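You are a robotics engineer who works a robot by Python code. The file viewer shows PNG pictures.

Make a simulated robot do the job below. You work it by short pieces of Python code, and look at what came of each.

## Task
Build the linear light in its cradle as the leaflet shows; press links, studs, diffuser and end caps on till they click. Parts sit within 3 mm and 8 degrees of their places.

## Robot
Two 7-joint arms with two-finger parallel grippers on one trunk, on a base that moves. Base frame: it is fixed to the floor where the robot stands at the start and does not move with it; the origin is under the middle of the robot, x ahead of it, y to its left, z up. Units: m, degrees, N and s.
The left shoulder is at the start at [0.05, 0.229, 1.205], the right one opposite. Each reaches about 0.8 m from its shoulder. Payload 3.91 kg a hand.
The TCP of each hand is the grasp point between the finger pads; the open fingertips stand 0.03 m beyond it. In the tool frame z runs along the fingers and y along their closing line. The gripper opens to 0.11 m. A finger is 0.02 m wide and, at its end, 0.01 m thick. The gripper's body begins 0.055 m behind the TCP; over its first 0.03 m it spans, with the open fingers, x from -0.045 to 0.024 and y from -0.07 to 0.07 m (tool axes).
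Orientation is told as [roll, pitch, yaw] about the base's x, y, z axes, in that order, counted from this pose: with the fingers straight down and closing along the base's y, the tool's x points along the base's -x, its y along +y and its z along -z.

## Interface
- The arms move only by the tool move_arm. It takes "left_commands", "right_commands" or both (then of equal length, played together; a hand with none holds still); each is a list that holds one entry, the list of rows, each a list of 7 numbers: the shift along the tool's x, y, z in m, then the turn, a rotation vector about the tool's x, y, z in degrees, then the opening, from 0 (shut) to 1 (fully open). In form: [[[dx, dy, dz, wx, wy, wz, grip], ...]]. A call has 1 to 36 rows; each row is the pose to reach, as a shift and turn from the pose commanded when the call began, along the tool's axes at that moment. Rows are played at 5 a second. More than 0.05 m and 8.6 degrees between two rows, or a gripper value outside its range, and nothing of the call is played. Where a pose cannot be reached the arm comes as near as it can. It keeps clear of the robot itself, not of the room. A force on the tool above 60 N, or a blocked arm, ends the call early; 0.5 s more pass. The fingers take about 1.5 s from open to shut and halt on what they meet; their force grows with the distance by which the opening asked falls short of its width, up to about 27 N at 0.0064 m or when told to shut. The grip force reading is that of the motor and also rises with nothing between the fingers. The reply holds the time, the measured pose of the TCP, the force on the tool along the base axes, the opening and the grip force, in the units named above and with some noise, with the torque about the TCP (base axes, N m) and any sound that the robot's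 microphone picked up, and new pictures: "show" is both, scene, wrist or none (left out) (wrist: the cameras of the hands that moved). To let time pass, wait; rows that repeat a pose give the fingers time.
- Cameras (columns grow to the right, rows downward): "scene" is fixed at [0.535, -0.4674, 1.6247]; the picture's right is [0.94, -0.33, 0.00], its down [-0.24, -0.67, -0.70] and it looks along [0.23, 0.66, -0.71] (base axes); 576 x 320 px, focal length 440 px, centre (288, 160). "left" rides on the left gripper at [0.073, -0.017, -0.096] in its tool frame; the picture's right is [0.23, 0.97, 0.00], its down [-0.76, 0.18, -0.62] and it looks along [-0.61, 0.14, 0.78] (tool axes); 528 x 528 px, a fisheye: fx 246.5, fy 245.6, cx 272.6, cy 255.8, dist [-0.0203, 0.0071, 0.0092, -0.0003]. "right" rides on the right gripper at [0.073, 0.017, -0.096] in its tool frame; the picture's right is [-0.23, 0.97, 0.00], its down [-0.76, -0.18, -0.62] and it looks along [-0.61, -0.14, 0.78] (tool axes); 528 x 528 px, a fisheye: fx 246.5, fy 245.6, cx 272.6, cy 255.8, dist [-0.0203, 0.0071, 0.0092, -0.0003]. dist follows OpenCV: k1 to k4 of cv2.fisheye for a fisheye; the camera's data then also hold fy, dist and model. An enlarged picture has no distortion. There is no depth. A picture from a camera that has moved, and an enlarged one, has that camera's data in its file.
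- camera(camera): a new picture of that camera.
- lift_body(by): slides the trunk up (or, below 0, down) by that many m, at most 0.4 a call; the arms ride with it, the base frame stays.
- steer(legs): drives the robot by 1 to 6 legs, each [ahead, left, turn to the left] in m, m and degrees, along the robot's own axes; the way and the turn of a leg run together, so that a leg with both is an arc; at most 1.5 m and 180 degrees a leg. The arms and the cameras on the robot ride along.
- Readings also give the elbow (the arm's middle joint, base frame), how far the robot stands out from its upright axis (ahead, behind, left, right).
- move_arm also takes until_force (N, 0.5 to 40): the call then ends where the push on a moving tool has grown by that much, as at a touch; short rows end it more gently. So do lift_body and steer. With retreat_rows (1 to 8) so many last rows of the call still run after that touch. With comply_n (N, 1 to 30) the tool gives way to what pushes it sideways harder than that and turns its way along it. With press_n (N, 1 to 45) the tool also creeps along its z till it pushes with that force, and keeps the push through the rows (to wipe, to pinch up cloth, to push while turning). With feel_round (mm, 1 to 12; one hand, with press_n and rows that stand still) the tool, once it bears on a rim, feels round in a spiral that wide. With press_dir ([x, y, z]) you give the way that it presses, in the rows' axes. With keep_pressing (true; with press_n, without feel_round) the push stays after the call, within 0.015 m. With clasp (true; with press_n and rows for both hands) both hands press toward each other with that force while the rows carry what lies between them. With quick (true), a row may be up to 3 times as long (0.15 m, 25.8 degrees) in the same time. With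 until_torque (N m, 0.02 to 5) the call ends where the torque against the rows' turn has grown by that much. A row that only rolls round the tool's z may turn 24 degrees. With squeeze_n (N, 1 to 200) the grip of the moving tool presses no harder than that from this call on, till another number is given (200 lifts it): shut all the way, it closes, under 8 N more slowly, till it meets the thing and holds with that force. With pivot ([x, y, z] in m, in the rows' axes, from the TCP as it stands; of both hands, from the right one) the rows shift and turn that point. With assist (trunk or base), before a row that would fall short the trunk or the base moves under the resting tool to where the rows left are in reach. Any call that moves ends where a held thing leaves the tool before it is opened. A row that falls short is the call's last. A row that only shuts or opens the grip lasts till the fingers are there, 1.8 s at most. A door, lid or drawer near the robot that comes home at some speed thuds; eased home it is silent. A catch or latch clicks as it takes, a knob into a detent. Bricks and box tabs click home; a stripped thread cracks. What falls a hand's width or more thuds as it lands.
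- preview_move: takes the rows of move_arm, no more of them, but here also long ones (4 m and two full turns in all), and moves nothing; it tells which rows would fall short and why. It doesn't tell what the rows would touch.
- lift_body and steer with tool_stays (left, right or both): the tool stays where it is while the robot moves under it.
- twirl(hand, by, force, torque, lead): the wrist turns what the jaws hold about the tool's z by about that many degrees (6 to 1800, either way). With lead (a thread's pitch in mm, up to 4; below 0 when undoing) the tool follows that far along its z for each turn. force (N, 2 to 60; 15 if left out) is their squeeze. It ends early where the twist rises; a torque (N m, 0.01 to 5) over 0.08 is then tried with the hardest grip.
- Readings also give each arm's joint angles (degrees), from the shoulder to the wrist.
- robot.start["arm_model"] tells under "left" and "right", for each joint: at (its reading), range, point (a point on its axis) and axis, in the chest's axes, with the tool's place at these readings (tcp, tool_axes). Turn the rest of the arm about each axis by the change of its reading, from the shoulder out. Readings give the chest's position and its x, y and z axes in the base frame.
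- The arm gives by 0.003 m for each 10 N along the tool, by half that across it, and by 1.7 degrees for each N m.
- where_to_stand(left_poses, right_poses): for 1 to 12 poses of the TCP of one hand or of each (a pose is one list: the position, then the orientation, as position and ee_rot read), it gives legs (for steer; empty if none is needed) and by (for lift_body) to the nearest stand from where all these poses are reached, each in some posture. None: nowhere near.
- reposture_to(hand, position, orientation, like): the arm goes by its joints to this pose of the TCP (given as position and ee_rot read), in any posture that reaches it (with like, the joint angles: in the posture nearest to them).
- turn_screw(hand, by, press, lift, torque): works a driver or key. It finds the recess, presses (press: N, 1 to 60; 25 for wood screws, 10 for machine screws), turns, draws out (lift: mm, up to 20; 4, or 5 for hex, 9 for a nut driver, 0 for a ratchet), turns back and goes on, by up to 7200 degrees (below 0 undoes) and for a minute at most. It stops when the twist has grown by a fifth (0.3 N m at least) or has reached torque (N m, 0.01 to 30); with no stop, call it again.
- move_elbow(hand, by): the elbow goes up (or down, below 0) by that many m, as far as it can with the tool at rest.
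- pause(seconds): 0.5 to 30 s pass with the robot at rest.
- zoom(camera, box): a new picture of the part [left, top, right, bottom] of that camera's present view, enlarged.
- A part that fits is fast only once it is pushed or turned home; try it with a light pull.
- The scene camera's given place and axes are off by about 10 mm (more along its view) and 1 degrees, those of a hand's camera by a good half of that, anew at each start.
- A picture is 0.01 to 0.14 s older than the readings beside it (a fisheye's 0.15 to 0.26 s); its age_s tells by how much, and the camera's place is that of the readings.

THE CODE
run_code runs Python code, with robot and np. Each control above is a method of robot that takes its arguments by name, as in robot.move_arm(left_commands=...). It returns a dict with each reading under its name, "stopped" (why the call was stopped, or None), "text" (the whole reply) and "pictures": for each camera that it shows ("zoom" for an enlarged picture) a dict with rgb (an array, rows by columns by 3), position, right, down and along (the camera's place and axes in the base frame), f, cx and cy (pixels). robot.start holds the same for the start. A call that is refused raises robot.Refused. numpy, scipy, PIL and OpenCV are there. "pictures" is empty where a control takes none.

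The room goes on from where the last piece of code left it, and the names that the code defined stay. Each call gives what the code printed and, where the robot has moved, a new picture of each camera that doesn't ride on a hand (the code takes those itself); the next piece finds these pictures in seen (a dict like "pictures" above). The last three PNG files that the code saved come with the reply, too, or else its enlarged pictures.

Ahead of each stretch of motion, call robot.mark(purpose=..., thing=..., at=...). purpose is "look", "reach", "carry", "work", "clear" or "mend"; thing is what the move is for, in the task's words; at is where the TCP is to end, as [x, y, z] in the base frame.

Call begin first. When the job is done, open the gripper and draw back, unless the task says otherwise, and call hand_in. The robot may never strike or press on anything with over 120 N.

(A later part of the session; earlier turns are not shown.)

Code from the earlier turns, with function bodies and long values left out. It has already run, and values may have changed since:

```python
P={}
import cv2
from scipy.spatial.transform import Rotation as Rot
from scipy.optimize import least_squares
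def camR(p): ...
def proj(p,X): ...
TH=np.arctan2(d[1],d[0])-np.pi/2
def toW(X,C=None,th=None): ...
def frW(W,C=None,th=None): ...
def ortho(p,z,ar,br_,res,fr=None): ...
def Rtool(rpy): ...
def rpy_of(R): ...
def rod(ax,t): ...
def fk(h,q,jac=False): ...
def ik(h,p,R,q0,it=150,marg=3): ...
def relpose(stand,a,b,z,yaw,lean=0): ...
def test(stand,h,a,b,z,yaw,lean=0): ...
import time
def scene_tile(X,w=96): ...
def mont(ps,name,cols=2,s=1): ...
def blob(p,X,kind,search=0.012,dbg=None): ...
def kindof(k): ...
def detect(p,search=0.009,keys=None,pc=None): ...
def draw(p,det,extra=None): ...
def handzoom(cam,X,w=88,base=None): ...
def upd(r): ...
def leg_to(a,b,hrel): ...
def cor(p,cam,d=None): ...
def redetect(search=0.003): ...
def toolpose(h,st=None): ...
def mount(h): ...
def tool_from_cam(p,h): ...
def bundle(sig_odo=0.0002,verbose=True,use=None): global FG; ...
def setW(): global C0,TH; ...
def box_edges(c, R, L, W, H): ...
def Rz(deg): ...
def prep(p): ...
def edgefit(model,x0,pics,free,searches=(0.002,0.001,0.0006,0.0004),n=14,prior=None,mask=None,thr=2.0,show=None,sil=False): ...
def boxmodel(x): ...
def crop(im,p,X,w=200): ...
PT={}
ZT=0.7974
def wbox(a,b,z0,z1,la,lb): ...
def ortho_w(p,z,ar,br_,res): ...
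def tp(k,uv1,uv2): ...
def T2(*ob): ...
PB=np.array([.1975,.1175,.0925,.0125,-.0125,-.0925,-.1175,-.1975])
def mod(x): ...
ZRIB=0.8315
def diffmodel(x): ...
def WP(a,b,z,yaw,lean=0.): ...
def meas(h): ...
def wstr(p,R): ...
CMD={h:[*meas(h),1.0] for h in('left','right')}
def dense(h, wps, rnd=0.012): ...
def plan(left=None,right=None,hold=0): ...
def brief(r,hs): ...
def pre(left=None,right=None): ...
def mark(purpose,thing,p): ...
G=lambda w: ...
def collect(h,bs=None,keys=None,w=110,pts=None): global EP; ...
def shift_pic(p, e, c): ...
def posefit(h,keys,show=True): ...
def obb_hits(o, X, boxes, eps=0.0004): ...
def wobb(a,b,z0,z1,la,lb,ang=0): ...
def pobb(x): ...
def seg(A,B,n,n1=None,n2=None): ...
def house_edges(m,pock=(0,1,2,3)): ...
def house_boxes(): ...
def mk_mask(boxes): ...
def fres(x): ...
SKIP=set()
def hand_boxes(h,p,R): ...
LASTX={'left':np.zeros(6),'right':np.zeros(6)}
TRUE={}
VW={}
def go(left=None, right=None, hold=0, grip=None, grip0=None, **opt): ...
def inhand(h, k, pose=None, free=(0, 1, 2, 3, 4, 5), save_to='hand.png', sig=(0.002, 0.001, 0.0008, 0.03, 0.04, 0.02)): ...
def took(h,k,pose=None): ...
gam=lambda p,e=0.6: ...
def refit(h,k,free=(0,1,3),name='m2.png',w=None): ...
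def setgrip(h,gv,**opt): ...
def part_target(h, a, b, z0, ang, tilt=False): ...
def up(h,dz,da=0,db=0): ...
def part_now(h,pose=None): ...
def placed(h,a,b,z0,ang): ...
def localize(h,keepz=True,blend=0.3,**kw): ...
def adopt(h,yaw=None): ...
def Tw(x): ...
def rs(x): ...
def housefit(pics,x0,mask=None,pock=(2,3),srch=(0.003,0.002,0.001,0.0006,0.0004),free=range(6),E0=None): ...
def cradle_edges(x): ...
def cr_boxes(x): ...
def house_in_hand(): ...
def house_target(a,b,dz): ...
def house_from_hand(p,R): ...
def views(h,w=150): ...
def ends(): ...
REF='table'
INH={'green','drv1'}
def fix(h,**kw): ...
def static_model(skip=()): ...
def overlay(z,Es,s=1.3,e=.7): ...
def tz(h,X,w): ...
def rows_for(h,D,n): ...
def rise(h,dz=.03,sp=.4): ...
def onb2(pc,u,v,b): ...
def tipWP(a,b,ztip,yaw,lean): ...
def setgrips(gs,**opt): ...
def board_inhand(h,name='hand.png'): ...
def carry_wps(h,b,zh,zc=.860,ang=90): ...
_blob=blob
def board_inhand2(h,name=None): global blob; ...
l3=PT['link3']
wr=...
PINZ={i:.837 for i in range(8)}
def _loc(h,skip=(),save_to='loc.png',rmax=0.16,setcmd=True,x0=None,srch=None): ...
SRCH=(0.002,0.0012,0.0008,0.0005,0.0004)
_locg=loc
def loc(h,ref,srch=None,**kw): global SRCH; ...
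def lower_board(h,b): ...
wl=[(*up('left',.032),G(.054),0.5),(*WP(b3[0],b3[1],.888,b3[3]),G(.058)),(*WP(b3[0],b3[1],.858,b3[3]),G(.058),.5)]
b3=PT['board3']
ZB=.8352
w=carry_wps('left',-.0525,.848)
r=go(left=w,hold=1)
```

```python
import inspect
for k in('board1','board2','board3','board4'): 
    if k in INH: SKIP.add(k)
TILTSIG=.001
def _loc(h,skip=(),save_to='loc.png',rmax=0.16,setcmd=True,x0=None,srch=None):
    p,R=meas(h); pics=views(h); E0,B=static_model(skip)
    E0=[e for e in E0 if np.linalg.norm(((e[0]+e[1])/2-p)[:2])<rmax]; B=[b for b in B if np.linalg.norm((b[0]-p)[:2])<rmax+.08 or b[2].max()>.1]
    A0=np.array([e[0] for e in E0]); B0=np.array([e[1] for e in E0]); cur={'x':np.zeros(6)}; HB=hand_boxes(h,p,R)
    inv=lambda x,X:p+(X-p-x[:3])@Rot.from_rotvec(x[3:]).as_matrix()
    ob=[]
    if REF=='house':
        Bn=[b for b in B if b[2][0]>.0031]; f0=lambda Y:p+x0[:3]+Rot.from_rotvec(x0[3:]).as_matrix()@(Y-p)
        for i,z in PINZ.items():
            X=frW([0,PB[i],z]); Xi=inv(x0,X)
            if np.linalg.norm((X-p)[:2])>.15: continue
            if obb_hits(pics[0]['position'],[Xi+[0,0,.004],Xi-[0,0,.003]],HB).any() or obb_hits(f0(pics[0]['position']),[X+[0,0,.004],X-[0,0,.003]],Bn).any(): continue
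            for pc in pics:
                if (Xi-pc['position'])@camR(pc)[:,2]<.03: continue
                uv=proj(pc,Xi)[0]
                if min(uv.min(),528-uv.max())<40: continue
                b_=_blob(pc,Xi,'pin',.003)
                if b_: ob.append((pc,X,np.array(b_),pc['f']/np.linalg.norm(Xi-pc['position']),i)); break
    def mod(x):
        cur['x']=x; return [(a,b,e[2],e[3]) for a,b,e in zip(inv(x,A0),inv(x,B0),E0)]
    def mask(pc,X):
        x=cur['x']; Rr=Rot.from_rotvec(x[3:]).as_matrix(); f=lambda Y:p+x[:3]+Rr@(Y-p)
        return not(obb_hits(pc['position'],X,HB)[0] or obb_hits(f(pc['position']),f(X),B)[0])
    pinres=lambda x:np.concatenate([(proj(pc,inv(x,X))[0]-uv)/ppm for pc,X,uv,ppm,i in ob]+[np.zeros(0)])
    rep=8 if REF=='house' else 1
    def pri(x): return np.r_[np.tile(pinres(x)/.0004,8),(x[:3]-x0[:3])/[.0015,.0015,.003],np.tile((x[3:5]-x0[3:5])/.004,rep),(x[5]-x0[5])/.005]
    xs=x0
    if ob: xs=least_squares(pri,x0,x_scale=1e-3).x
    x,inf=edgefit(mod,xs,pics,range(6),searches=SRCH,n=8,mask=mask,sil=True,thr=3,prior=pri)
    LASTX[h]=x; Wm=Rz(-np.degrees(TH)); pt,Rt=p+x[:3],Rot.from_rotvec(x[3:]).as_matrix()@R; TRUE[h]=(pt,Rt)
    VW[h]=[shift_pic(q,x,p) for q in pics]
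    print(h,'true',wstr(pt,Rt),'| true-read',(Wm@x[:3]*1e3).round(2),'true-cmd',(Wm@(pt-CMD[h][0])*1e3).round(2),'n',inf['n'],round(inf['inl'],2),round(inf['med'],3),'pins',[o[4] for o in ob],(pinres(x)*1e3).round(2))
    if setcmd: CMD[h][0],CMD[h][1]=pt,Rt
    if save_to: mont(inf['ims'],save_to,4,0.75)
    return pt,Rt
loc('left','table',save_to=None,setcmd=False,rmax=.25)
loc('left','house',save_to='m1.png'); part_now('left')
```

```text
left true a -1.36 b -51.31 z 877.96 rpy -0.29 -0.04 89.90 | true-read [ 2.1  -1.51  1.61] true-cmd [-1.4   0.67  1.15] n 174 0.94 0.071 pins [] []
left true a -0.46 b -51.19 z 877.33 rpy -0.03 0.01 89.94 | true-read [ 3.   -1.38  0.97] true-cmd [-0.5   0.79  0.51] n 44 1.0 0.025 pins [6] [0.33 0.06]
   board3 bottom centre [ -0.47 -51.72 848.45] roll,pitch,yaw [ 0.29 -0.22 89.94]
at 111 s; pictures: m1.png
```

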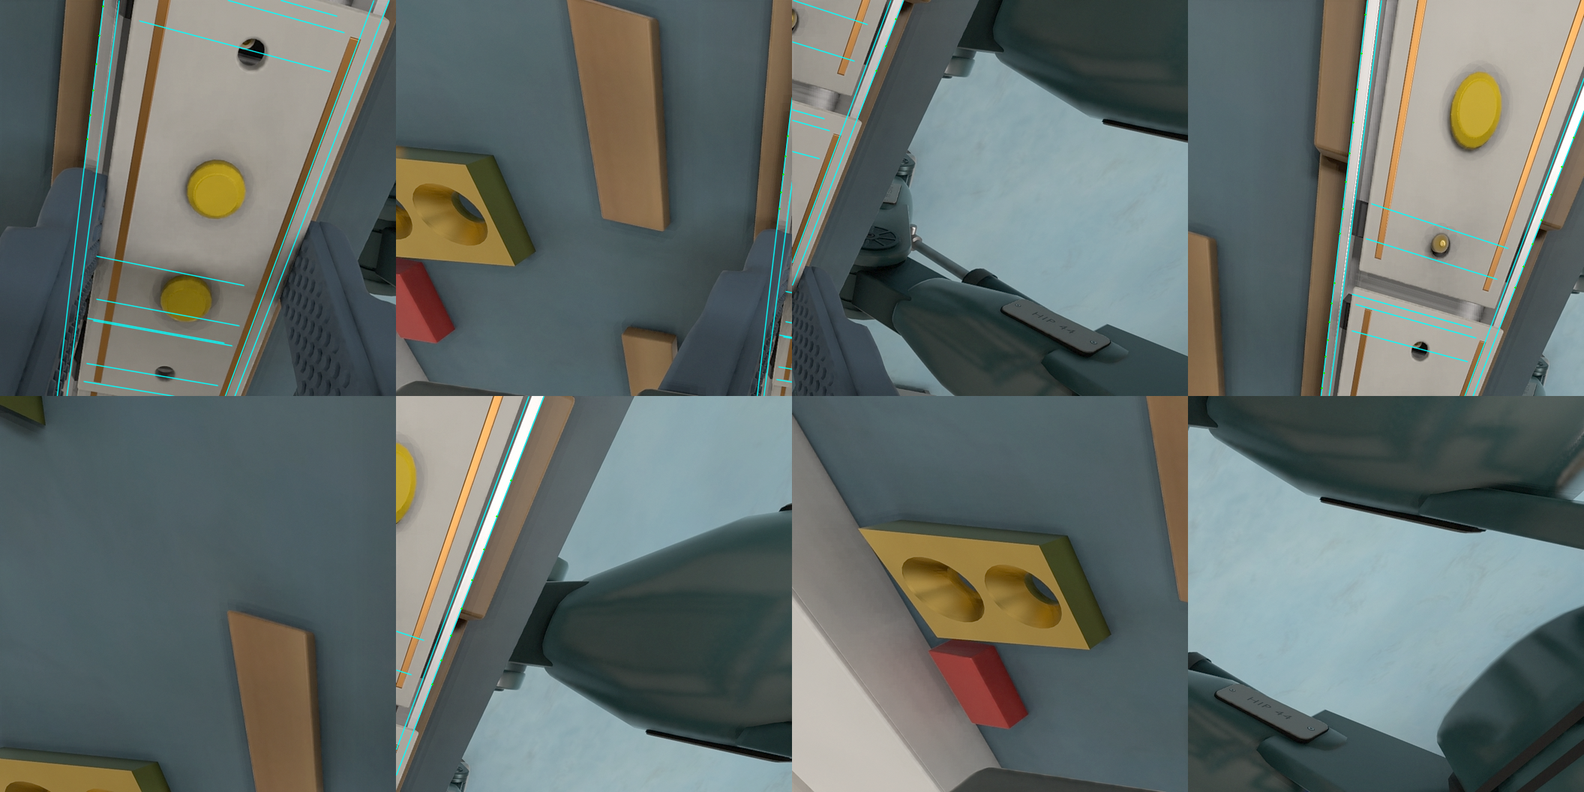

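```python
r,w=lower_board('left',-.0525)
assert r['stopped'] is None and w[2]<ZRIB+.003
mark('clear','LED board',up('left',.03)[0])
r=setgrip('left',G(.054)); INH.add('board3'); SKIP.add('board3'); placed('left',0,-.0525,ZRIB,90); PINZ[4]=PINZ[5]=.8388
CMD['left'][0]=np.r_[TRUE['left'][0][:2],CMD['left'][0][2]]
loc('right','table',skip=['link3'],save_to=None,rmax=.2,keepz=False); refit('right','link3',name=None)
r1=PT['ref1']; l3=PT['link3']; ZL=.8338
wl=[(*up('left',.032),G(.054),0.5),(*WP(r1[0]-.01,r1[1],.888,r1[3]+8),G(.054)),(*WP(r1[0],r1[1],.860,r1[3]),G(.054),.5)]
wr=[(*WP(l3[0],l3[1],.852,l3[3]-180),G(.024),.2),(*WP(l3[0],l3[1],ZL,l3[3]-180),G(.024),.2)]
pre(wl,wr)
mark('reach','reflector (left), link (right)',wr[-1][0])
r=go(left=wl,right=wr)
loc('left','table',skip=['ref1'],save_to='m1.png',rmax=.2); refit('left','ref1',name=None)
loc('right','table',skip=['link3'],save_to='m2.png',rmax=.2,setcmd=False); refit('right','link3',name=None)
```

```text
left F(a,b,z) [-0.2  0.2  0.6] T [-0.06, -0.03, 0.02] open 0.0431 grip 16.7 q [70.6, 5.3, -100.5, 100.7, -112.1, 82.1, -2.7]
t 112.7 stopped stopped in row 6 (left hand): the force on the tool changed by as much as was asked; the commanded pose now lies on the row's line, as far along as the tool got ["left joints allow a turn about the tool's z of: [170.0, -200.0]", "stopped in row 6 (left hand): the force on the tool changed by as much as was asked; the commanded pose now lies on the row's line, as far along as the tool got"] chest z 1.2063
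   left est a 0.26 b -53.08 z 862.60 rpy -0.08 0.11 89.95 | off aim mm [ 0.23 -1.1   2.92] rows 6
left true a 0.62 b -52.34 z 860.47 rpy -0.11 0.17 89.75 | true-read [ 3.36 -0.65 -1.15] true-cmd [ 0.36  0.73 -2.12] n 57 1.0 0.028 pins [6] [0.34 0.06]
board3 in hand c [ 0.55  0.05 27.15] moved [ 0.01  0.03 -0.03] [-0.06 -0.05 -0.05] n 52 1.0 0.007 pts 2 0.78
   board3 bottom centre [  0.61 -52.97 831.62] roll,pitch,yaw [ 0.26 -0.11 89.81]
Traceback (most recent call last):
  File "code74", line 3, in <module>
    assert r['stopped'] is None and w[2]<ZRIB+.003
           ^^^^^^^^^^^^^^^^^^^^^^^^^^^^^^^^^^^^^^^
AssertionError
at 113 s; pictures: scene, left.png
```

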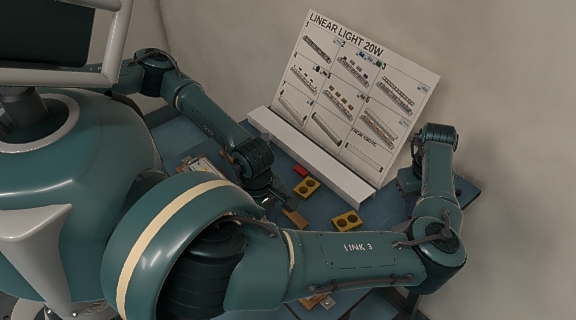

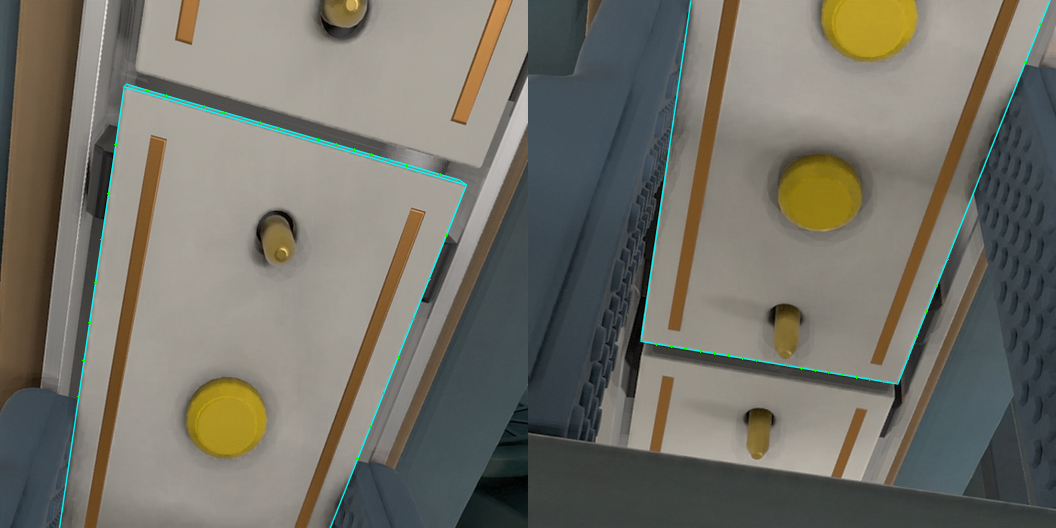

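```python
CMD['left'][0]=TRUE['left'][0].copy(); CMD['left'][1]=TRUE['left'][1].copy()
mark('clear','LED board',up('left',.03)[0])
r=setgrip('left',G(.054)); INH.add('board3'); SKIP.add('board3'); placed('left',0,-.0525,ZRIB,90); PINZ[4]=PINZ[5]=.8388
loc('right','table',skip=['link3'],save_to=None,rmax=.2,keepz=False); refit('right','link3',name=None)
r1=PT['ref1']; l3=PT['link3']; ZL=.8338
wl=[(*up('left',.032),G(.054),0.5),(*WP(r1[0]-.01,r1[1],.888,r1[3]+8),G(.054)),(*WP(r1[0],r1[1],.860,r1[3]),G(.054),.5)]
wr=[(*WP(l3[0],l3[1],.852,l3[3]-180),G(.024),.2),(*WP(l3[0],l3[1],ZL,l3[3]-180),G(.024),.2)]
pre(wl,wr)
mark('reach','reflector (left), link (right)',wr[-1][0])
r=go(left=wl,right=wr)
loc('left','table',skip=['ref1'],save_to='m1.png',rmax=.2); refit('left','ref1',name=None)
loc('right','table',skip=['link3'],save_to='m2.png',rmax=.2,setcmd=False); refit('right','link3',name=None)
```

```text
left F(a,b,z) [-0.3 -0.5 -0.2] T [-0.02, 0.03, -0.02] open 0.0536 grip 0.1 q [70.6, 5.4, -100.5, 100.7, -112.1, 82.0, -2.7]
t 113.2 stopped None ["left joints allow a turn about the tool's z of: [170.0, -200.0]"] chest z 1.2064
right true a 291.01 b -244.75 z 859.40 rpy 0.30 0.01 -117.93 | true-read [ 3.76  0.08 -1.14] true-cmd [-0.35  0.37 -0.6 ] n 263 0.94 0.11 pins [] []
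link3 [ 291.29 -243.86  797.4    62.49] change [ 0.02 -0.04  0.    0.03] 70 1.0 0.061
15 every row is in reach
left F(a,b,z) [-0.1 -0.7 -1.2] T [0.01, 0.02, -0.04] open 0.0536 grip 0.0 q [76.3, -2.0, -100.0, 61.9, -98.4, 75.6, -116.7]
right F(a,b,z) [ 0.4 -0.8 -0.3] T [0.0, -0.03, -0.01] open 0.0237 grip 0.1 q [61.9, 35.9, -72.3, 59.5, -110.0, 79.0, -29.1]
t 116.7 stopped None ["left joints allow a turn about the tool's z of: [50.0, -290.0]", "right joints allow a turn about the tool's z of: [210.0, -140.0]"] chest z 1.2064
   left est a 165.53 b -17.62 z 861.52 rpy 0.40 0.26 8.25 | off aim mm [-1.1   1.38  1.52] rows 15
   right est a 290.20 b -244.47 z 834.87 rpy 0.39 -0.14 -117.42 | off aim mm [-1.09 -0.61  1.07] rows 15
left true a 164.88 b -18.25 z 860.97 rpy 0.44 -0.05 8.40 | true-read [ 2.71 -1.28 -1.69] true-cmd [-1.75  0.75  0.97] n 193 0.96 0.057 pins [] []
ref1 [166.62 -19.15 797.39   8.24] change [-0.01 -0.15  0.    0.02] 98 1.0 0.035
right true a 291.41 b -244.04 z 834.69 rpy -0.36 -0.39 -117.51 | true-read [ 4.97  0.51 -1.32] true-cmd [ 0.12 -0.18  0.89] n 242 0.86 0.149 pins [] []
link3 [ 291.21 -244.16  797.4    62.78] change [-0.08 -0.3   0.    0.29] 73 1.0 0.048
at 117 s; pictures: scene, m1.png, m2.png
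```

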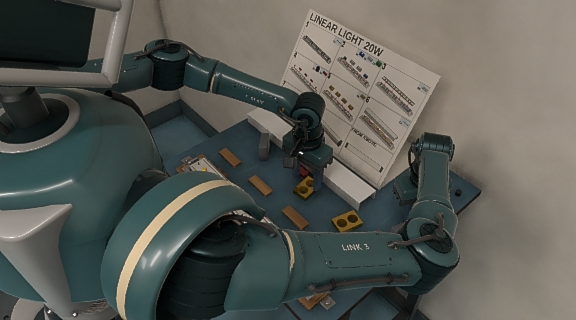

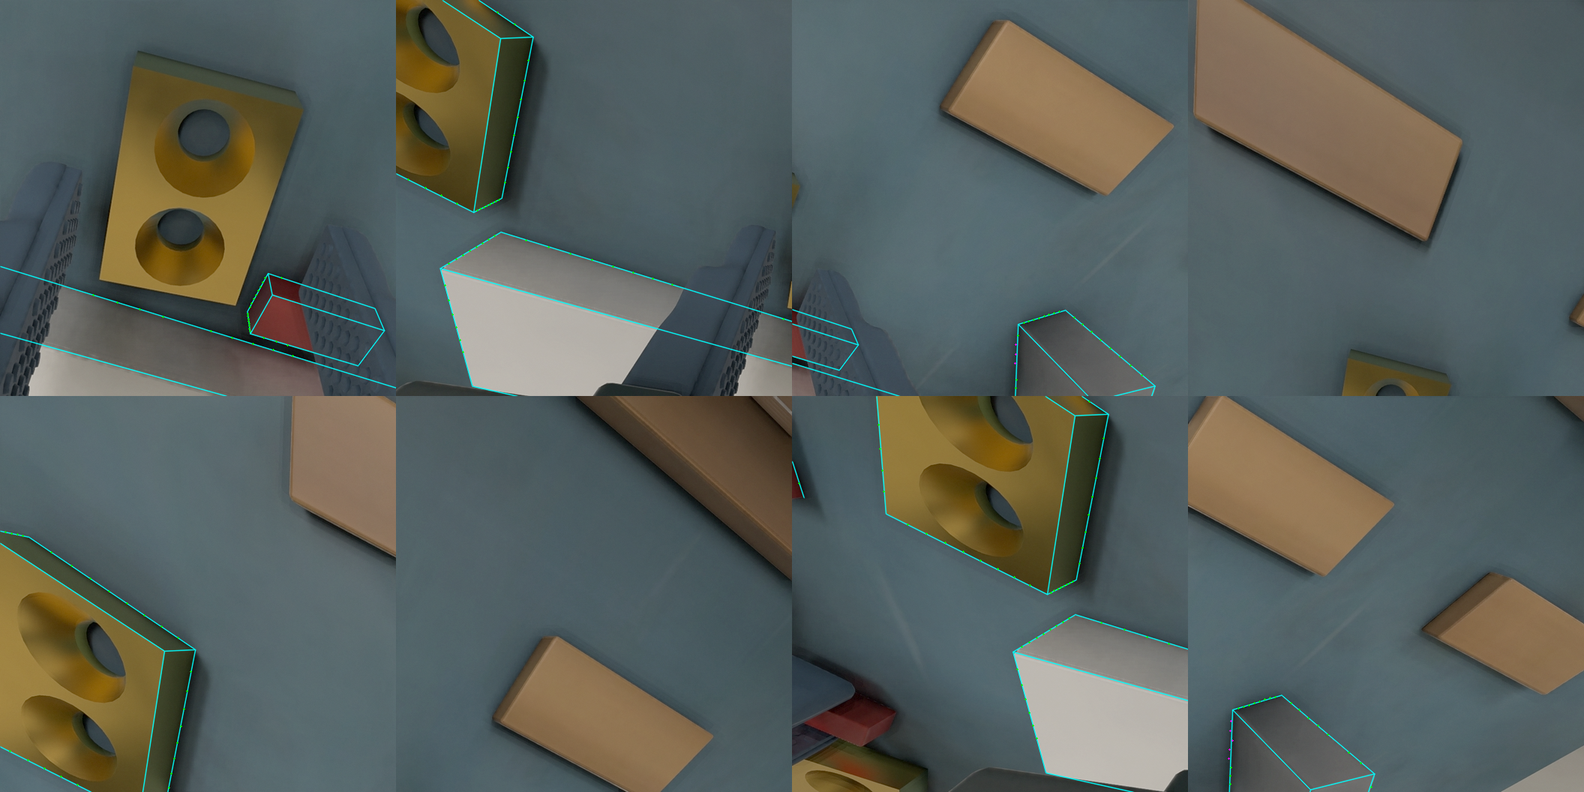

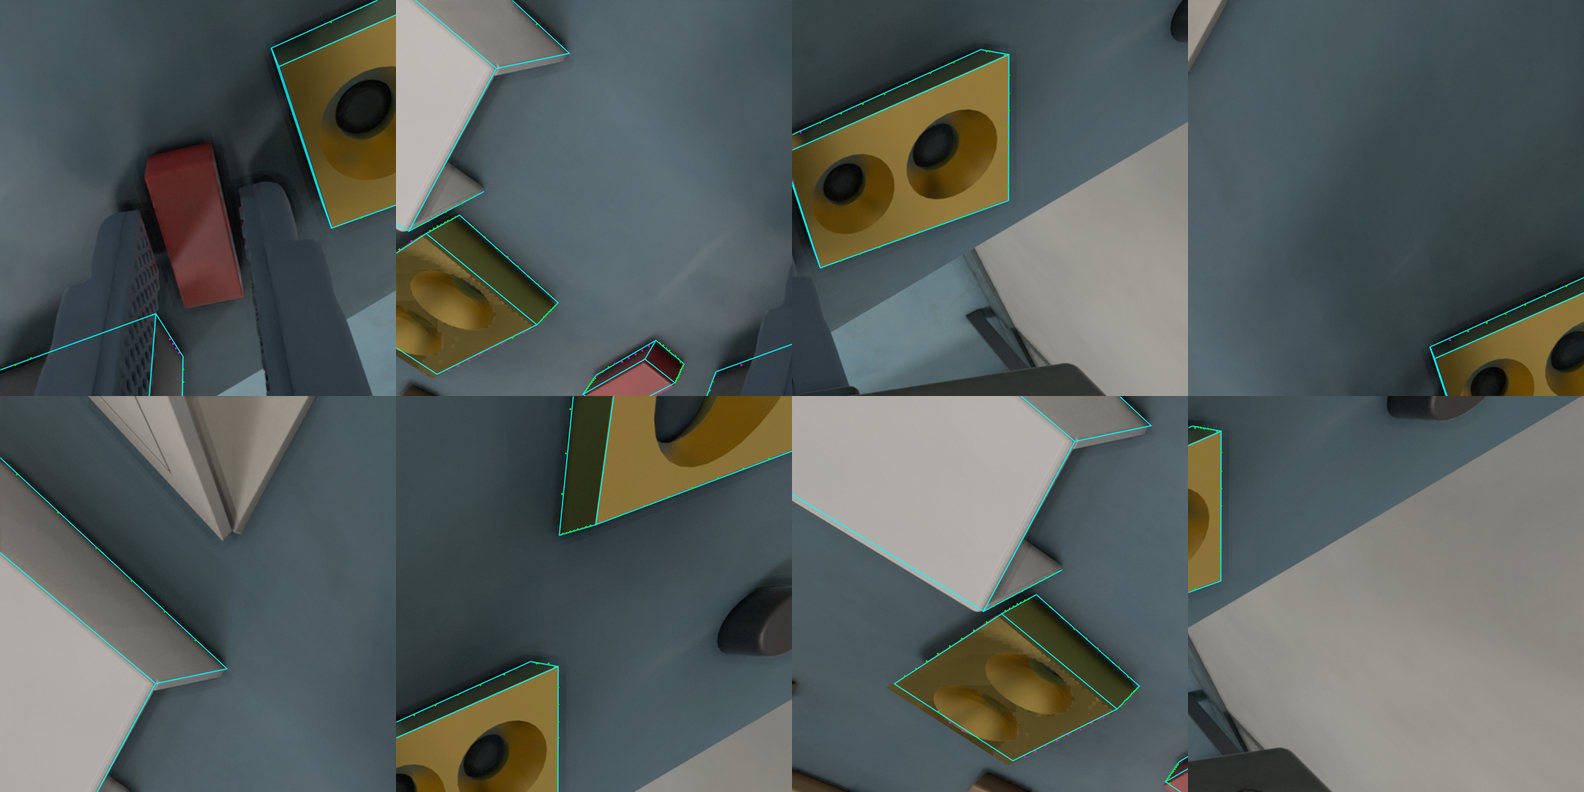

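```python
r1=PT['ref1']; ZRF=.835
r=go(left=[(*WP(r1[0],r1[1],ZRF,r1[3]),G(.054),.35)])
assert abs(r['left_wrist_force'][2])<3
r=setgrips({'left':0,'right':0},squeeze_n=200)
for h,k in(('left','ref1'),('right','link3')):
    loc(h,'table',skip=[k],save_to=None,rmax=.2,keepz=False); took(h,k,TRUE[h]); inhand(h,k,save_to=h+'.png',sig=(.001,.001,.0005,.01,.01,.02))
```

```text
left F(a,b,z) [-0.2  1.1 -0.7] T [0.03, 0.02, 0.0] open 0.0536 grip 0.1 q [73.8, -3.6, -101.1, 57.8, -99.3, 73.3, -118.4]
t 117.7 stopped None ["left joints allow a turn about the tool's z of: [50.0, -310.0]"] chest z 1.2064
   left est a 168.49 b -19.58 z 835.28 rpy 0.43 0.03 8.56 | off aim mm [ 1.88 -0.43  0.28] rows 4
left F(a,b,z) [-0.8  0.1 -0.3] T [0.04, 0.01, 0.02] open 0.0394 grip 27.0 q [73.8, -3.6, -101.1, 57.8, -99.3, 73.3, -118.4]
right F(a,b,z) [-0.2 -0.2  0.1] T [-0.01, 0.0, 0.0] open 0.0155 grip 27.0 q [61.9, 35.9, -72.2, 59.5, -110.0, 79.0, -29.1]
t 118.5 stopped None ["left joints allow a turn about the tool's z of: [50.0, -310.0]", "right joints allow a turn about the tool's z of: [210.0, -140.0]"] chest z 1.2064
left true a 166.78 b -18.97 z 836.01 rpy 0.43 0.14 8.51 | true-read [ 0.95 -0.67 -0.99] true-cmd [0.17 0.18 1.01] n 127 0.97 0.048 pins [] []
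ref1 in hand c [ 0.27  0.07 31.51] moved [ 0.16  0.46 -0.18] [-0.01  0.32 -0.14] n 93 1.0 0.026
right true a 291.45 b -244.13 z 834.62 rpy -0.37 -0.44 -117.51 | true-read [ 4.91  0.45 -1.39] true-cmd [ 0.16 -0.27  0.82] n 236 0.88 0.143 pins [] []
link3 in hand c [ 0.51 -0.06 30.55] moved [ 0.4  -0.06 -0.86] [ 0.01 -0.92 -0.11] n 67 1.0 0.021
at 119 s; pictures: scene, left.png, right.png
```

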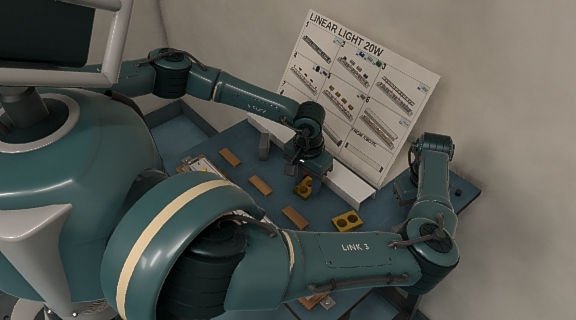

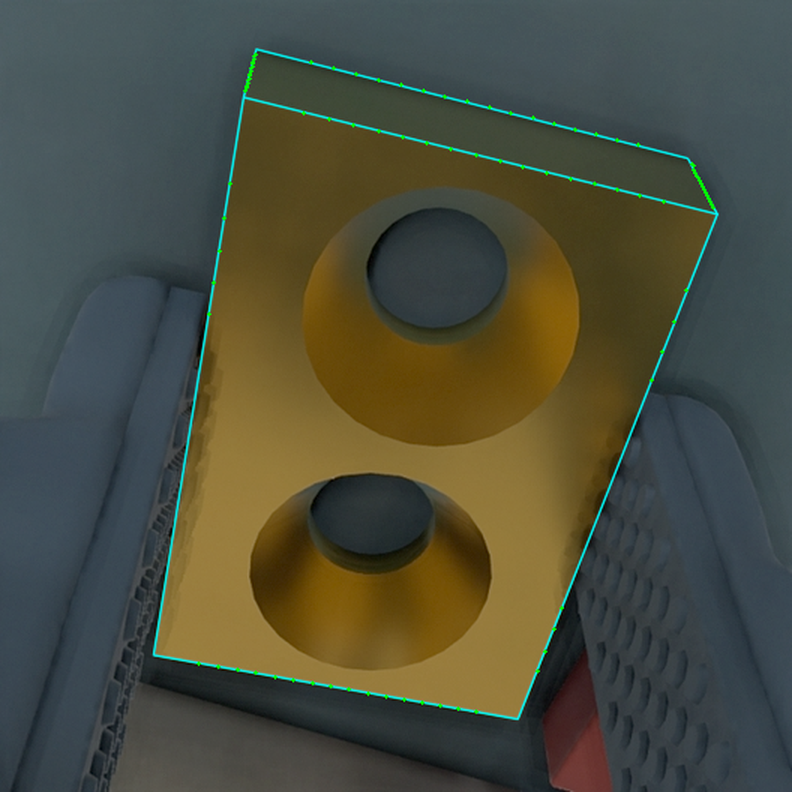

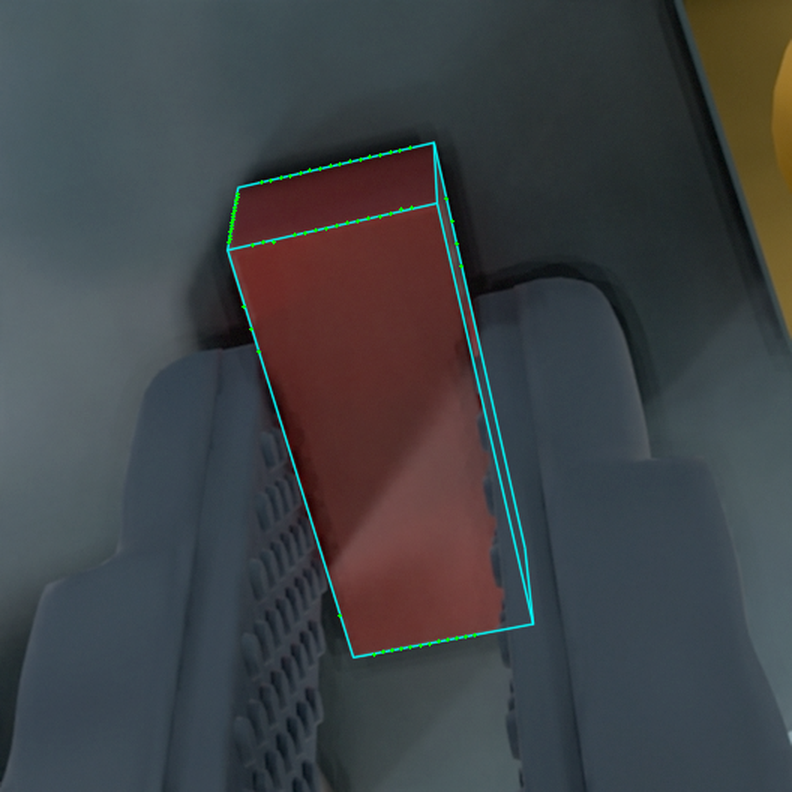

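```python
ZBT=.8349
wl=[(*up('left',.04),0,.7),(*WP(.15,.07,.915,25),0),(*WP(.08,.40,.93,90),0)]
wr=[(*up('right',.06),0,.6),(*WP(.24,-.21,.905,-112),0),(*part_target('right',.02,-.015,.862,90),0),(*part_target('right',0,0,.860,90),0,.5),(*part_target('right',0,0,.8465,90),0,.25)]
pre(wl,wr)
mark('carry','link (reflector held aside)',part_target('right',0,0,ZBT,90)[0])
r=go(left=wl,right=wr,hold=1)
inhand('right','link3',sig=(.0005,.0005,.0003,.005,.005,.01)); loc('right','house',save_to='m1.png'); part_now('right')
```

```text
16 every row is in reach
left F(a,b,z) [ 0.1 -0.6  0.6] T [-0.01, -0.03, 0.01] open 0.0394 grip 26.8 q [82.8, 61.0, -95.4, 88.5, -93.3, 78.0, -73.4]
right F(a,b,z) [-0.4 -0.1 -0.6] T [-0.02, 0.0, 0.03] open 0.0155 grip 26.8 q [58.2, 17.8, -84.3, 110.7, -120.3, 96.3, 11.4]
t 122.2 stopped None ["left joints allow a turn about the tool's z of: [90.0, -240.0]", "right joints allow a turn about the tool's z of: [170.0, -190.0]"] chest z 1.2064
   left est a 80.09 b 401.08 z 928.95 rpy 0.10 0.03 89.99 | off aim mm [ 0.09  1.08 -1.05] rows 17
   right est a 1.68 b 2.20 z 881.31 rpy -0.48 -0.22 -90.48 | off aim mm [ 1.65  2.66 -1.54] rows 17
link3 in hand c [ 0.38  0.01 31.01] moved [-0.13  0.07  0.46] [ 0.01 -0.3   0.12] n 68 1.0 0.041
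right true a 0.44 b 0.63 z 879.84 rpy 0.03 -0.16 -90.51 | true-read [ 3.67 -1.12 -2.86] true-cmd [ 0.41  1.09 -3.01] n 79 1.0 0.069 pins [2] [-0.48  0.05]
   link3 bottom centre [  0.5    0.83 843.03] roll,pitch,yaw [-0.37  0.94 89.76]
at 122 s; pictures: scene, hand.png, m1.png
```

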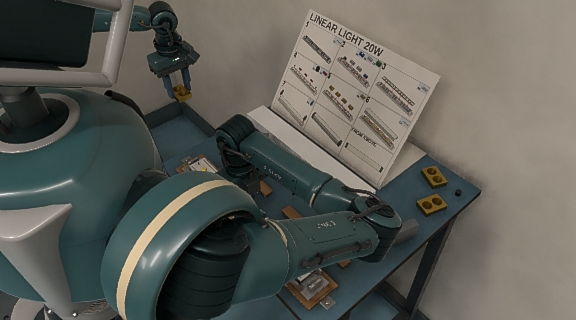

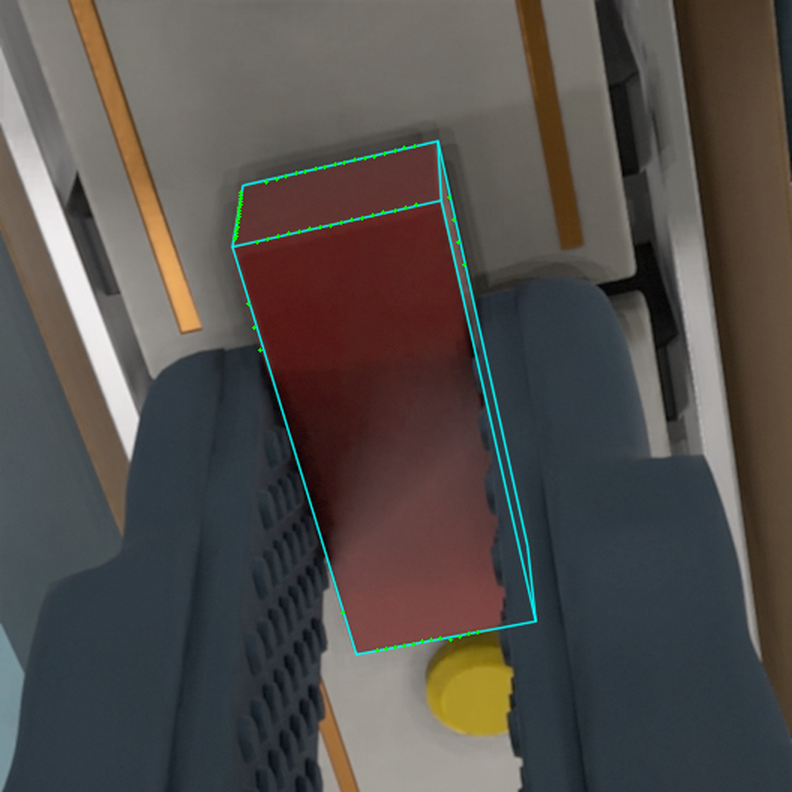

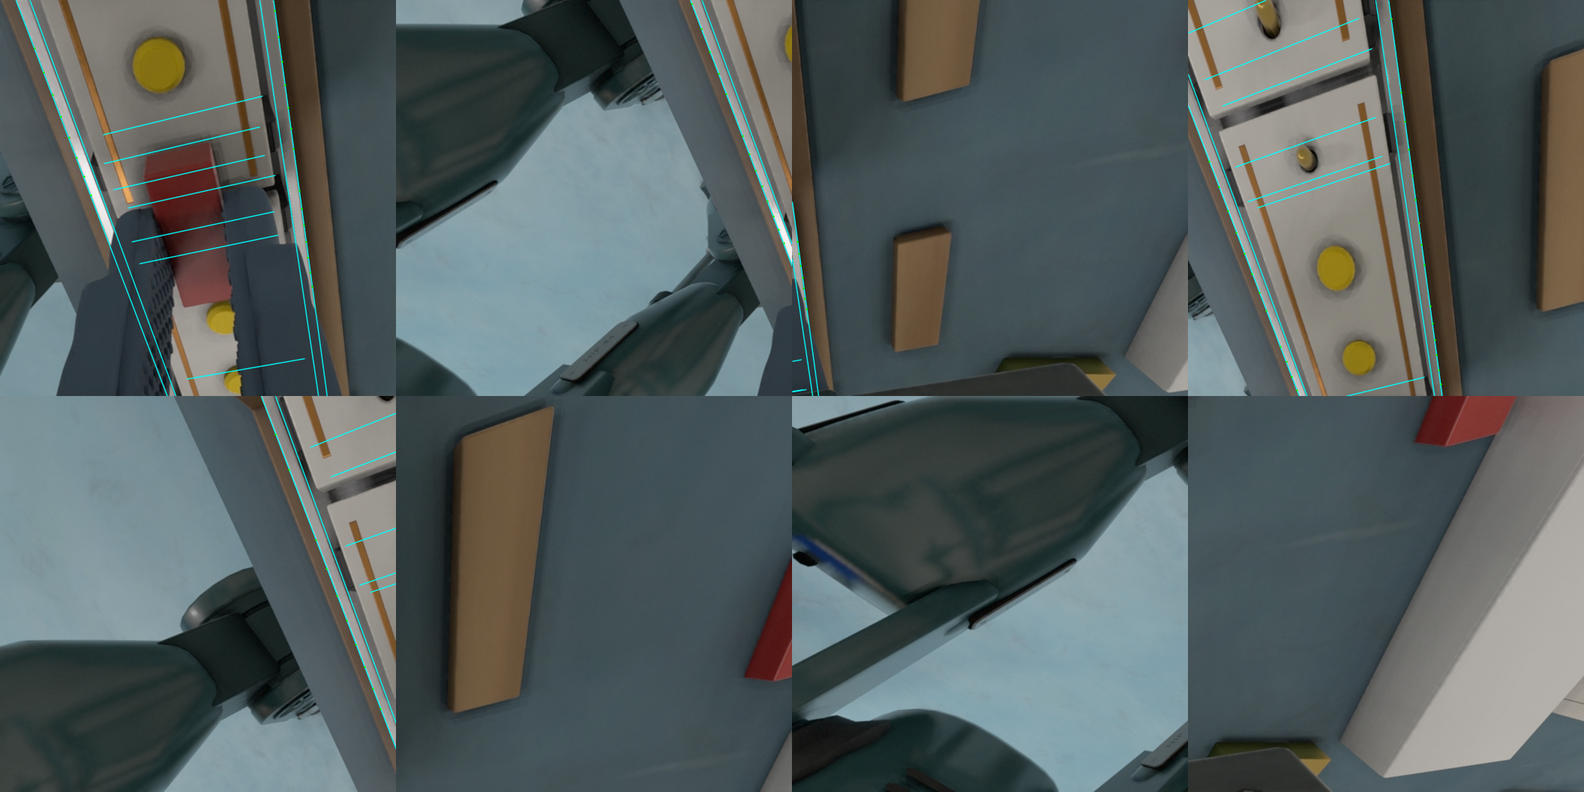

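```python
ims=[]
for n,(a_,b_,an) in {2:(.0879,.065,90.02),3:(.08323,-.06184,84.5)}.items():
    x,inf=edgefit(boxmodel,[a_,b_,ZT,an,.06,.024,.008],VW['left'],[0,1,3,4,5],searches=(.004,.003,.002,.001,.0006,.0004),sil=True,mask=mk_mask(hand_boxes('left',*TRUE['left'])))
    print(n,(x*[1e3,1e3,1e3,1,1e3,1e3,1e3]).round(2),inf['n'],round(inf['inl'],2),round(inf['med'],3)); ims+=[inf['ims'][i] for i in(2,3,5,7)]; SUP=x
mont(ims,'m1.png',4,.75)
```

```text
2 [250.45  67.07 797.4  101.29   1.57 357.06   8.  ] 28 1.0 0.075
Traceback (most recent call last):
  File "code78", line 4, in <module>
    x,inf=edgefit(boxmodel,[a_,b_,ZT,an,.06,.024,.008],VW['left'],[0,1,3,4,5],searches=(.004,.003,.002,.001,.0006,.0004),sil=True,mask=mk_mask(hand_boxes('left',*TRUE['left'])))
          ~~~~~~~^^^^^^^^^^^^^^^^^^^^^^^^^^^^^^^^^^^^^^^^^^^^^^^^^^^^^^^^^^^^^^^^^^^^^^^^^^^^^^^^^^^^^^^^^^^^^^^^^^^^^^^^^^^^^^^^^^^^^^^^^^^^^^^^^^^^^^^^^^^^^^^^^^^^^^^^^^^^^^^^
  File "code19", line 52, in edgefit
    s=least_squares(res,x[free],loss='cauchy',f_scale=max(1,sr/0.0005),x_scale='jac'); x[free]=s.x
  File "code19", line 48, in res
    m=M[:,0]==pi
      ~^^^^^
IndexError: too many indices for array: array is 1-dimensional, but 2 were indexed
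at 122 s; pictures: none, as the robot has not moved
```

```python
CMD['right'][:2]=wr[-1][:2]
loc('right','table',save_to=None,setcmd=False,rmax=.3)
loc('left','table',save_to=None,setcmd=False,rmax=.5)
p,R=tool_from_cam(P['right'],'right'); base=shift_pic(cor(P['right'],'right'),LASTX['right'],p)
p,R=tool_from_cam(P['left'],'left'); basel=shift_pic(cor(P['left'],'left'),LASTX['left'],p)
ims=[]
for bs in(base,basel):
    im=ortho(bs,.8055,(.03,.15),(-.26,.26),.00035); im=np.clip((im/255.)**.7*255,0,255).astype(np.uint8)
    for b_ in np.arange(-.25,.26,.05): x_=int((.26-b_)/.00035); cv2.line(im,(x_,0),(x_,12),(255,255,0),1); cv2.putText(im,'%.2f'%b_,(x_,24),0,.4,(255,255,0))
    for a_ in(.05,.075,.1,.125): y_=int((.15-a_)/.00035); cv2.line(im,(0,y_),(12,y_),(255,255,0),1)
    ims.append(im)
mont(ims,'m1.png',1)
```

```text
right true a -0.69 b 0.57 z 882.75 rpy -0.11 -0.12 -90.38 | true-read [ 2.54 -1.18  0.05] true-cmd [-0.71  1.03 -0.1 ] n 65 0.98 0.041 pins [] []
Traceback (most recent call last):
  File "code34", line 7, in localize
    return _loc(h,skip,save_to,rmax,setcmd,x0,srch)
  File "code73", line 34, in _loc
    x,inf=edgefit(mod,xs,pics,range(6),searches=SRCH,n=8,mask=mask,sil=True,thr=3,prior=pri)
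          ~~~~~~~^^^^^^^^^^^^^^^^^^^^^^^^^^^^^^^^^^^^^^^^^^^^^^^^^^^^^^^^^^^^^^^^^^^^^^^^^^^
  File "code19", line 52, in edgefit
    s=least_squares(res,x[free],loss='cauchy',f_scale=max(1,sr/0.0005),x_scale='jac'); x[free]=s.x
  File "code19", line 48, in res
    m=M[:,0]==pi
      ~^^^^^
IndexError: too many indices for array: array is 1-dimensional, but 2 were indexed
at 122 s; pictures: 1030_zoom.png, 1031_zoom.png, 1032_zoom.png
```

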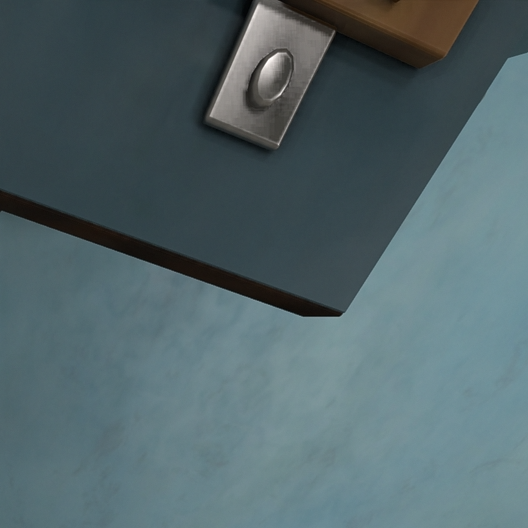

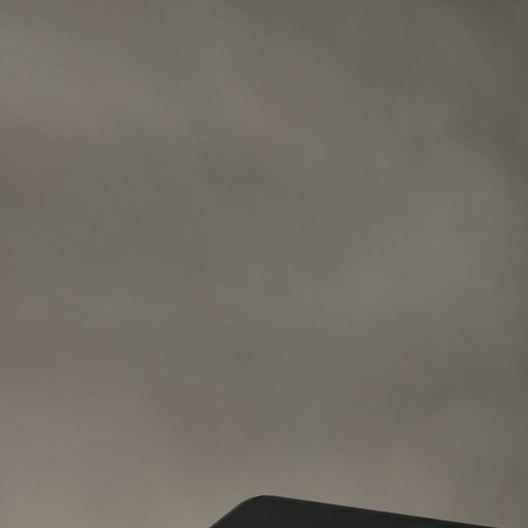

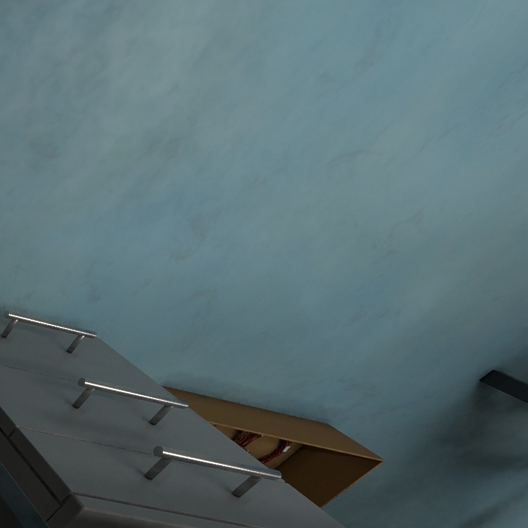

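```python
p,R=tool_from_cam(P['right'],'right'); base=shift_pic(cor(P['right'],'right'),LASTX['right'],p)
im=ortho(base,.8055,(.03,.15),(-.16,.16),.00025); im=np.clip((im/255.)**.7*255,0,255).astype(np.uint8)
for b_ in np.arange(-.15,.16,.025): x_=int((.16-b_)/.00025); cv2.line(im,(x_,0),(x_,12),(255,255,0),1); cv2.putText(im,'%.3f'%b_,(x_,24),0,.4,(255,255,0))
for a_ in(.05,.075,.1,.125): y_=int((.15-a_)/.00025); cv2.line(im,(0,y_),(12,y_),(255,255,0),1)
mont([im],'m1.png',1)
```

```text
at 122 s; pictures: m1.png
```

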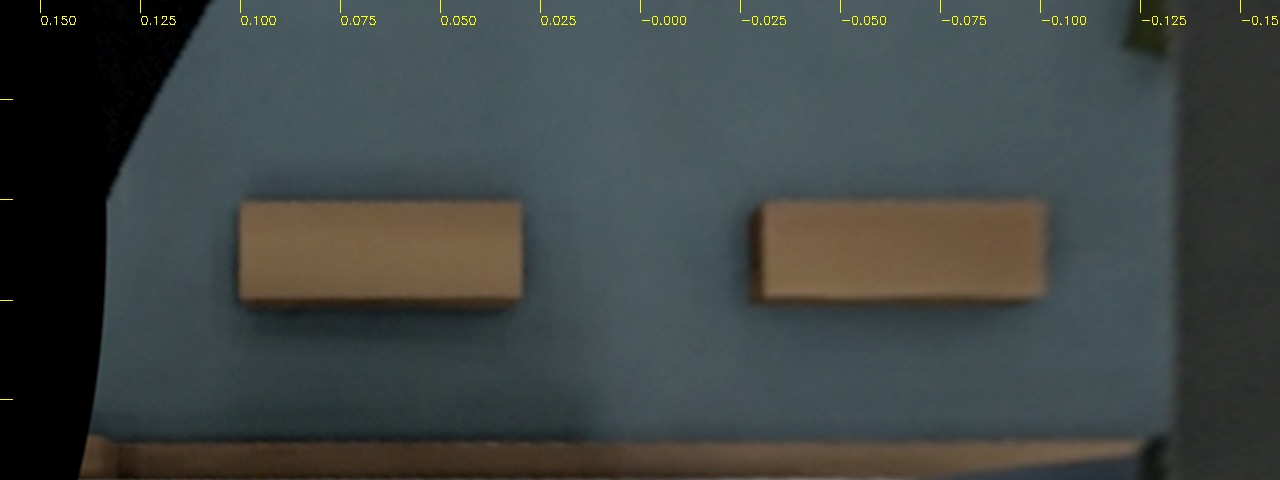

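```python
def supmodel(x): return sum([boxmodel([x[0],x[1]+s*x[2],ZT,90,x[3],x[4],x[5]]) for s in(-1,1)],[])
x,inf=edgefit(supmodel,[.0875,0,.065,.07,.024,.008],VW['right'],range(5),searches=(.002,.001,.0006,.0004),sil=True); print(x*1e3,inf['n'],inf['inl'],inf['med'])
for n,b_ in zip((1,2,3,4),(.195,.065,-.065,-.195)): PT['sup%d'%n]=np.array([.0875,b_,ZT,90,x[3],x[4],.008])
BOFF=np.zeros((4,3)); BB=[.1575,.0525,-.0525,-.1575]; HOFF=np.zeros(3); LEDV=[1,1,1,1]
def mv2(X,c,o):  # planar shift o[:2] (work axes) and turn o[2] about c
    Wm=Rz(np.degrees(TH)); return c+(X-c)@Rot.from_rotvec([0,0,o[2]]).as_matrix().T+Wm@np.array([o[0],o[1],0])
def joint(h,save_to='m1.png',guess=None,setcmd=True,keepz=True,srch=(.002,.0012,.0008,.0005,.0004),zsig=.002,gate=True):
    global REF,HOFF
    p,R=meas(h); pics=views(h); gp,gR=guess or CMD[h][:2]; c0=frW([0,0,0])
    gt=mv2(gp,c0,HOFF); x0=np.r_[gt-p,Rot.from_matrix(Rz(np.degrees(HOFF[2]))@gR@R.T).as_rotvec(),HOFF,BOFF.ravel()]
    REF='table'; Et,B=static_model(); REF='house'; Eh,_=static_model()
    near=lambda E,r:[e for e in E if np.linalg.norm(((e[0]+e[1])/2-p)[:2])<r]
    groups=[(-2,near(Et,.24)),(-1,near(Eh,.16))]
    for i,b in enumerate(BB):
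        if abs(b-toW(p)[1])<.16 and 'diff' not in INH: groups.append((i,[e for A,Bq,n1,n2 in boxmodel(np.r_[0,b,ZRIB,90,PT['board1'][4:]]) for e in seg(A,Bq,2 if np.linalg.norm(A-Bq)>.06 else 1,n1,n2) if np.linalg.norm(A-Bq)>.01]))
    groups=[(g,np.array([e[0] for e in E]),np.array([e[1] for e in E]),E) for g,E in groups if E]
    B=[b for b in B if np.linalg.norm((b[0]-p)[:2])<.3 or b[2].max()>.1]; HB=hand_boxes(h,p,R); cur={}
    def tf(x,g,X):
        if g>=0: X=mv2(X,frW([0,BB[g],0]),x[9+3*g:12+3*g])
        if g>=-1: X=mv2(X,c0,x[6:9])
        return p+(X-p-x[:3])@Rot.from_rotvec(x[3:6]).as_matrix()
    f0=lambda x,Y:p+x[:3]+Rot.from_rotvec(x[3:6]).as_matrix()@(Y-p)
    Bn=[b for b in B if b[2][0]>.0031]; ob=[]
    feats=[(-1,frW([0,PB[i],z]),'pin',np.array([[0,0,.004],[0,0,-.003]]),.0004) for i,z in PINZ.items()]
    eb=Rz(np.degrees(TH))
    feats+=[(i,frW([0,BB[i]+s*.014,ZBT+.0016]),'led',np.array([[.006,0,.001],[-.006,0,.001],[0,.006,.001],[0,-.006,.001]])@eb.T,.0002) for i in range(4) for s in(-1,1) if LEDV[i]]
    for g,X,kind,ds,sg in feats:
        Xi=tf(x0,g,X)
        if np.linalg.norm((X-p)[:2])>.15: continue
        if obb_hits(pics[0]['position'],Xi+ds,HB).any() or obb_hits(f0(x0,pics[0]['position']),X+ds,Bn).any(): continue
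        for pc in pics:
            if (Xi-pc['position'])@camR(pc)[:,2]<.03: continue
            uv=proj(pc,Xi)[0]
            if min(uv.min(),528-uv.max())<45: continue
            b_=_blob(pc,Xi,kind,.003)
            if b_: ob.append((pc,g,X,np.array(b_),pc['f']/((Xi-pc['position'])@camR(pc)[:,2]),sg,kind)); break
    def mod(x):
        cur['x']=x; return [(a,b,e[2],e[3]) for g,A,Bq,E in groups for a,b,e in zip(tf(x,g,A),tf(x,g,Bq),E)]
    def mask(pc,X): return not(obb_hits(pc['position'],X,HB)[0] or obb_hits(f0(cur['x'],pc['position']),f0(cur['x'],X),B,eps=.0009)[0])
    ptres=lambda x:np.array([(proj(pc,tf(x,g,X))[0]-uv)/ppm for pc,g,X,uv,ppm,sg,k in ob]).reshape(-1,2)
    sgs=np.array([o[5] for o in ob]).reshape(-1,1)
    def pri(x): return np.r_[np.tile((ptres(x)/sgs).ravel(),5),(x[:2]-x0[:2])/.0015,np.tile((x[2]-x0[2])/zsig,4),np.tile((x[3:5]-x0[3:5])/.004,4),(x[5]-x0[5])/.005,(x[6:9]-x0[6:9])/[.0005,.0005,.002],((x[9:]-x0[9:]).reshape(4,3)/[.0004,.0004,.006]).ravel()]
    xs=least_squares(pri,x0,x_scale=1e-3).x
    x,inf=edgefit(mod,xs,pics,range(21),searches=srch,n=8,mask=mask,sil=True,thr=3,prior=pri)
    pt,Rt=p+x[:3],Rot.from_rotvec(x[3:6]).as_matrix()@R; Rh=Rz(-np.degrees(x[8])); ph=c0+Rh@(pt-c0-eb@np.array([x[6],x[7],0])); Rhh=Rh@Rt
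    d=eb.T@(ph-gp); an=np.degrees(Rot.from_matrix(Rhh@gR.T).magnitude())
    print(h,'in housing frame',wstr(ph,Rhh),'| vs guess',(d*1e3).round(2),'n',inf['n'],round(inf['inl'],2),round(inf['med'],3),'housing',(x[6:8]*1e3).round(2),np.degrees(x[8]).round(2))
    print('   boards',[(x[9+3*i:12+3*i]*[1e3,1e3,57.3]).round(2).tolist() for i in range(4)],'pts',[(o[6],int(round(toW(o[2])[1]*1e3)),(r_*1e3).round(1).tolist()) for o,r_ in zip(ob,ptres(x))])
    if save_to: mont(inf['ims'],save_to,4,.75)
    assert not gate or (np.linalg.norm(d[:2])<.0035 and abs(d[2])<.006 and an<1.3),'implausible fit'
    HOFF=x[6:9].copy(); BOFF[:]=x[9:].reshape(4,3); TRUE[h]=(ph,Rhh); LASTX[h]=np.r_[ph-p,Rot.from_matrix(Rhh@R.T).as_rotvec()]
    VW[h]=[shift_pic(q,LASTX[h],p) for q in pics]
    if setcmd:
        p0,R0_=CMD[h][:2]; e=Rot.from_matrix(Rhh@R0_.T).as_rotvec()*[.4,.4,1]; R2=Rot.from_rotvec(e).as_matrix()@R0_; tip=np.array([0,0,.036]); p2=ph+Rhh@tip-R2@tip
        CMD[h][0]=np.r_[p2[:2],p0[2] if keepz else p2[2]]; CMD[h][1]=R2
    return ph,Rhh
t0=time.time(); joint('right'); part_now('right'); print(time.time()-t0)
```

```text
[87.919  -0.7041 65.5357 70.5475 23.5036  8.    ] 261 0.8812260536398467 0.0628857579695563
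right in housing frame a -0.19 b 0.63 z 880.14 rpy 0.66 -0.14 -90.53 | vs guess [-0.22  1.09 -2.72] n 353 0.88 0.071 housing [-1.47 -0.23] 0.18
   boards [[-0.05, -0.12, -0.26], [0.34, -0.18, -0.22], [0.0, 0.0, 0.0], [0.0, 0.0, 0.0]] pts [('pin', 92, [-0.1, 0.1]), ('led', 39, [0.0, -0.0]), ('led', 66, [0.0, 0.1])]
   link3 bottom centre [  0.28   0.84 843.33] roll,pitch,yaw [-1.    0.92 89.73]
12.142833232879639
at 122 s; pictures: m1.png
```

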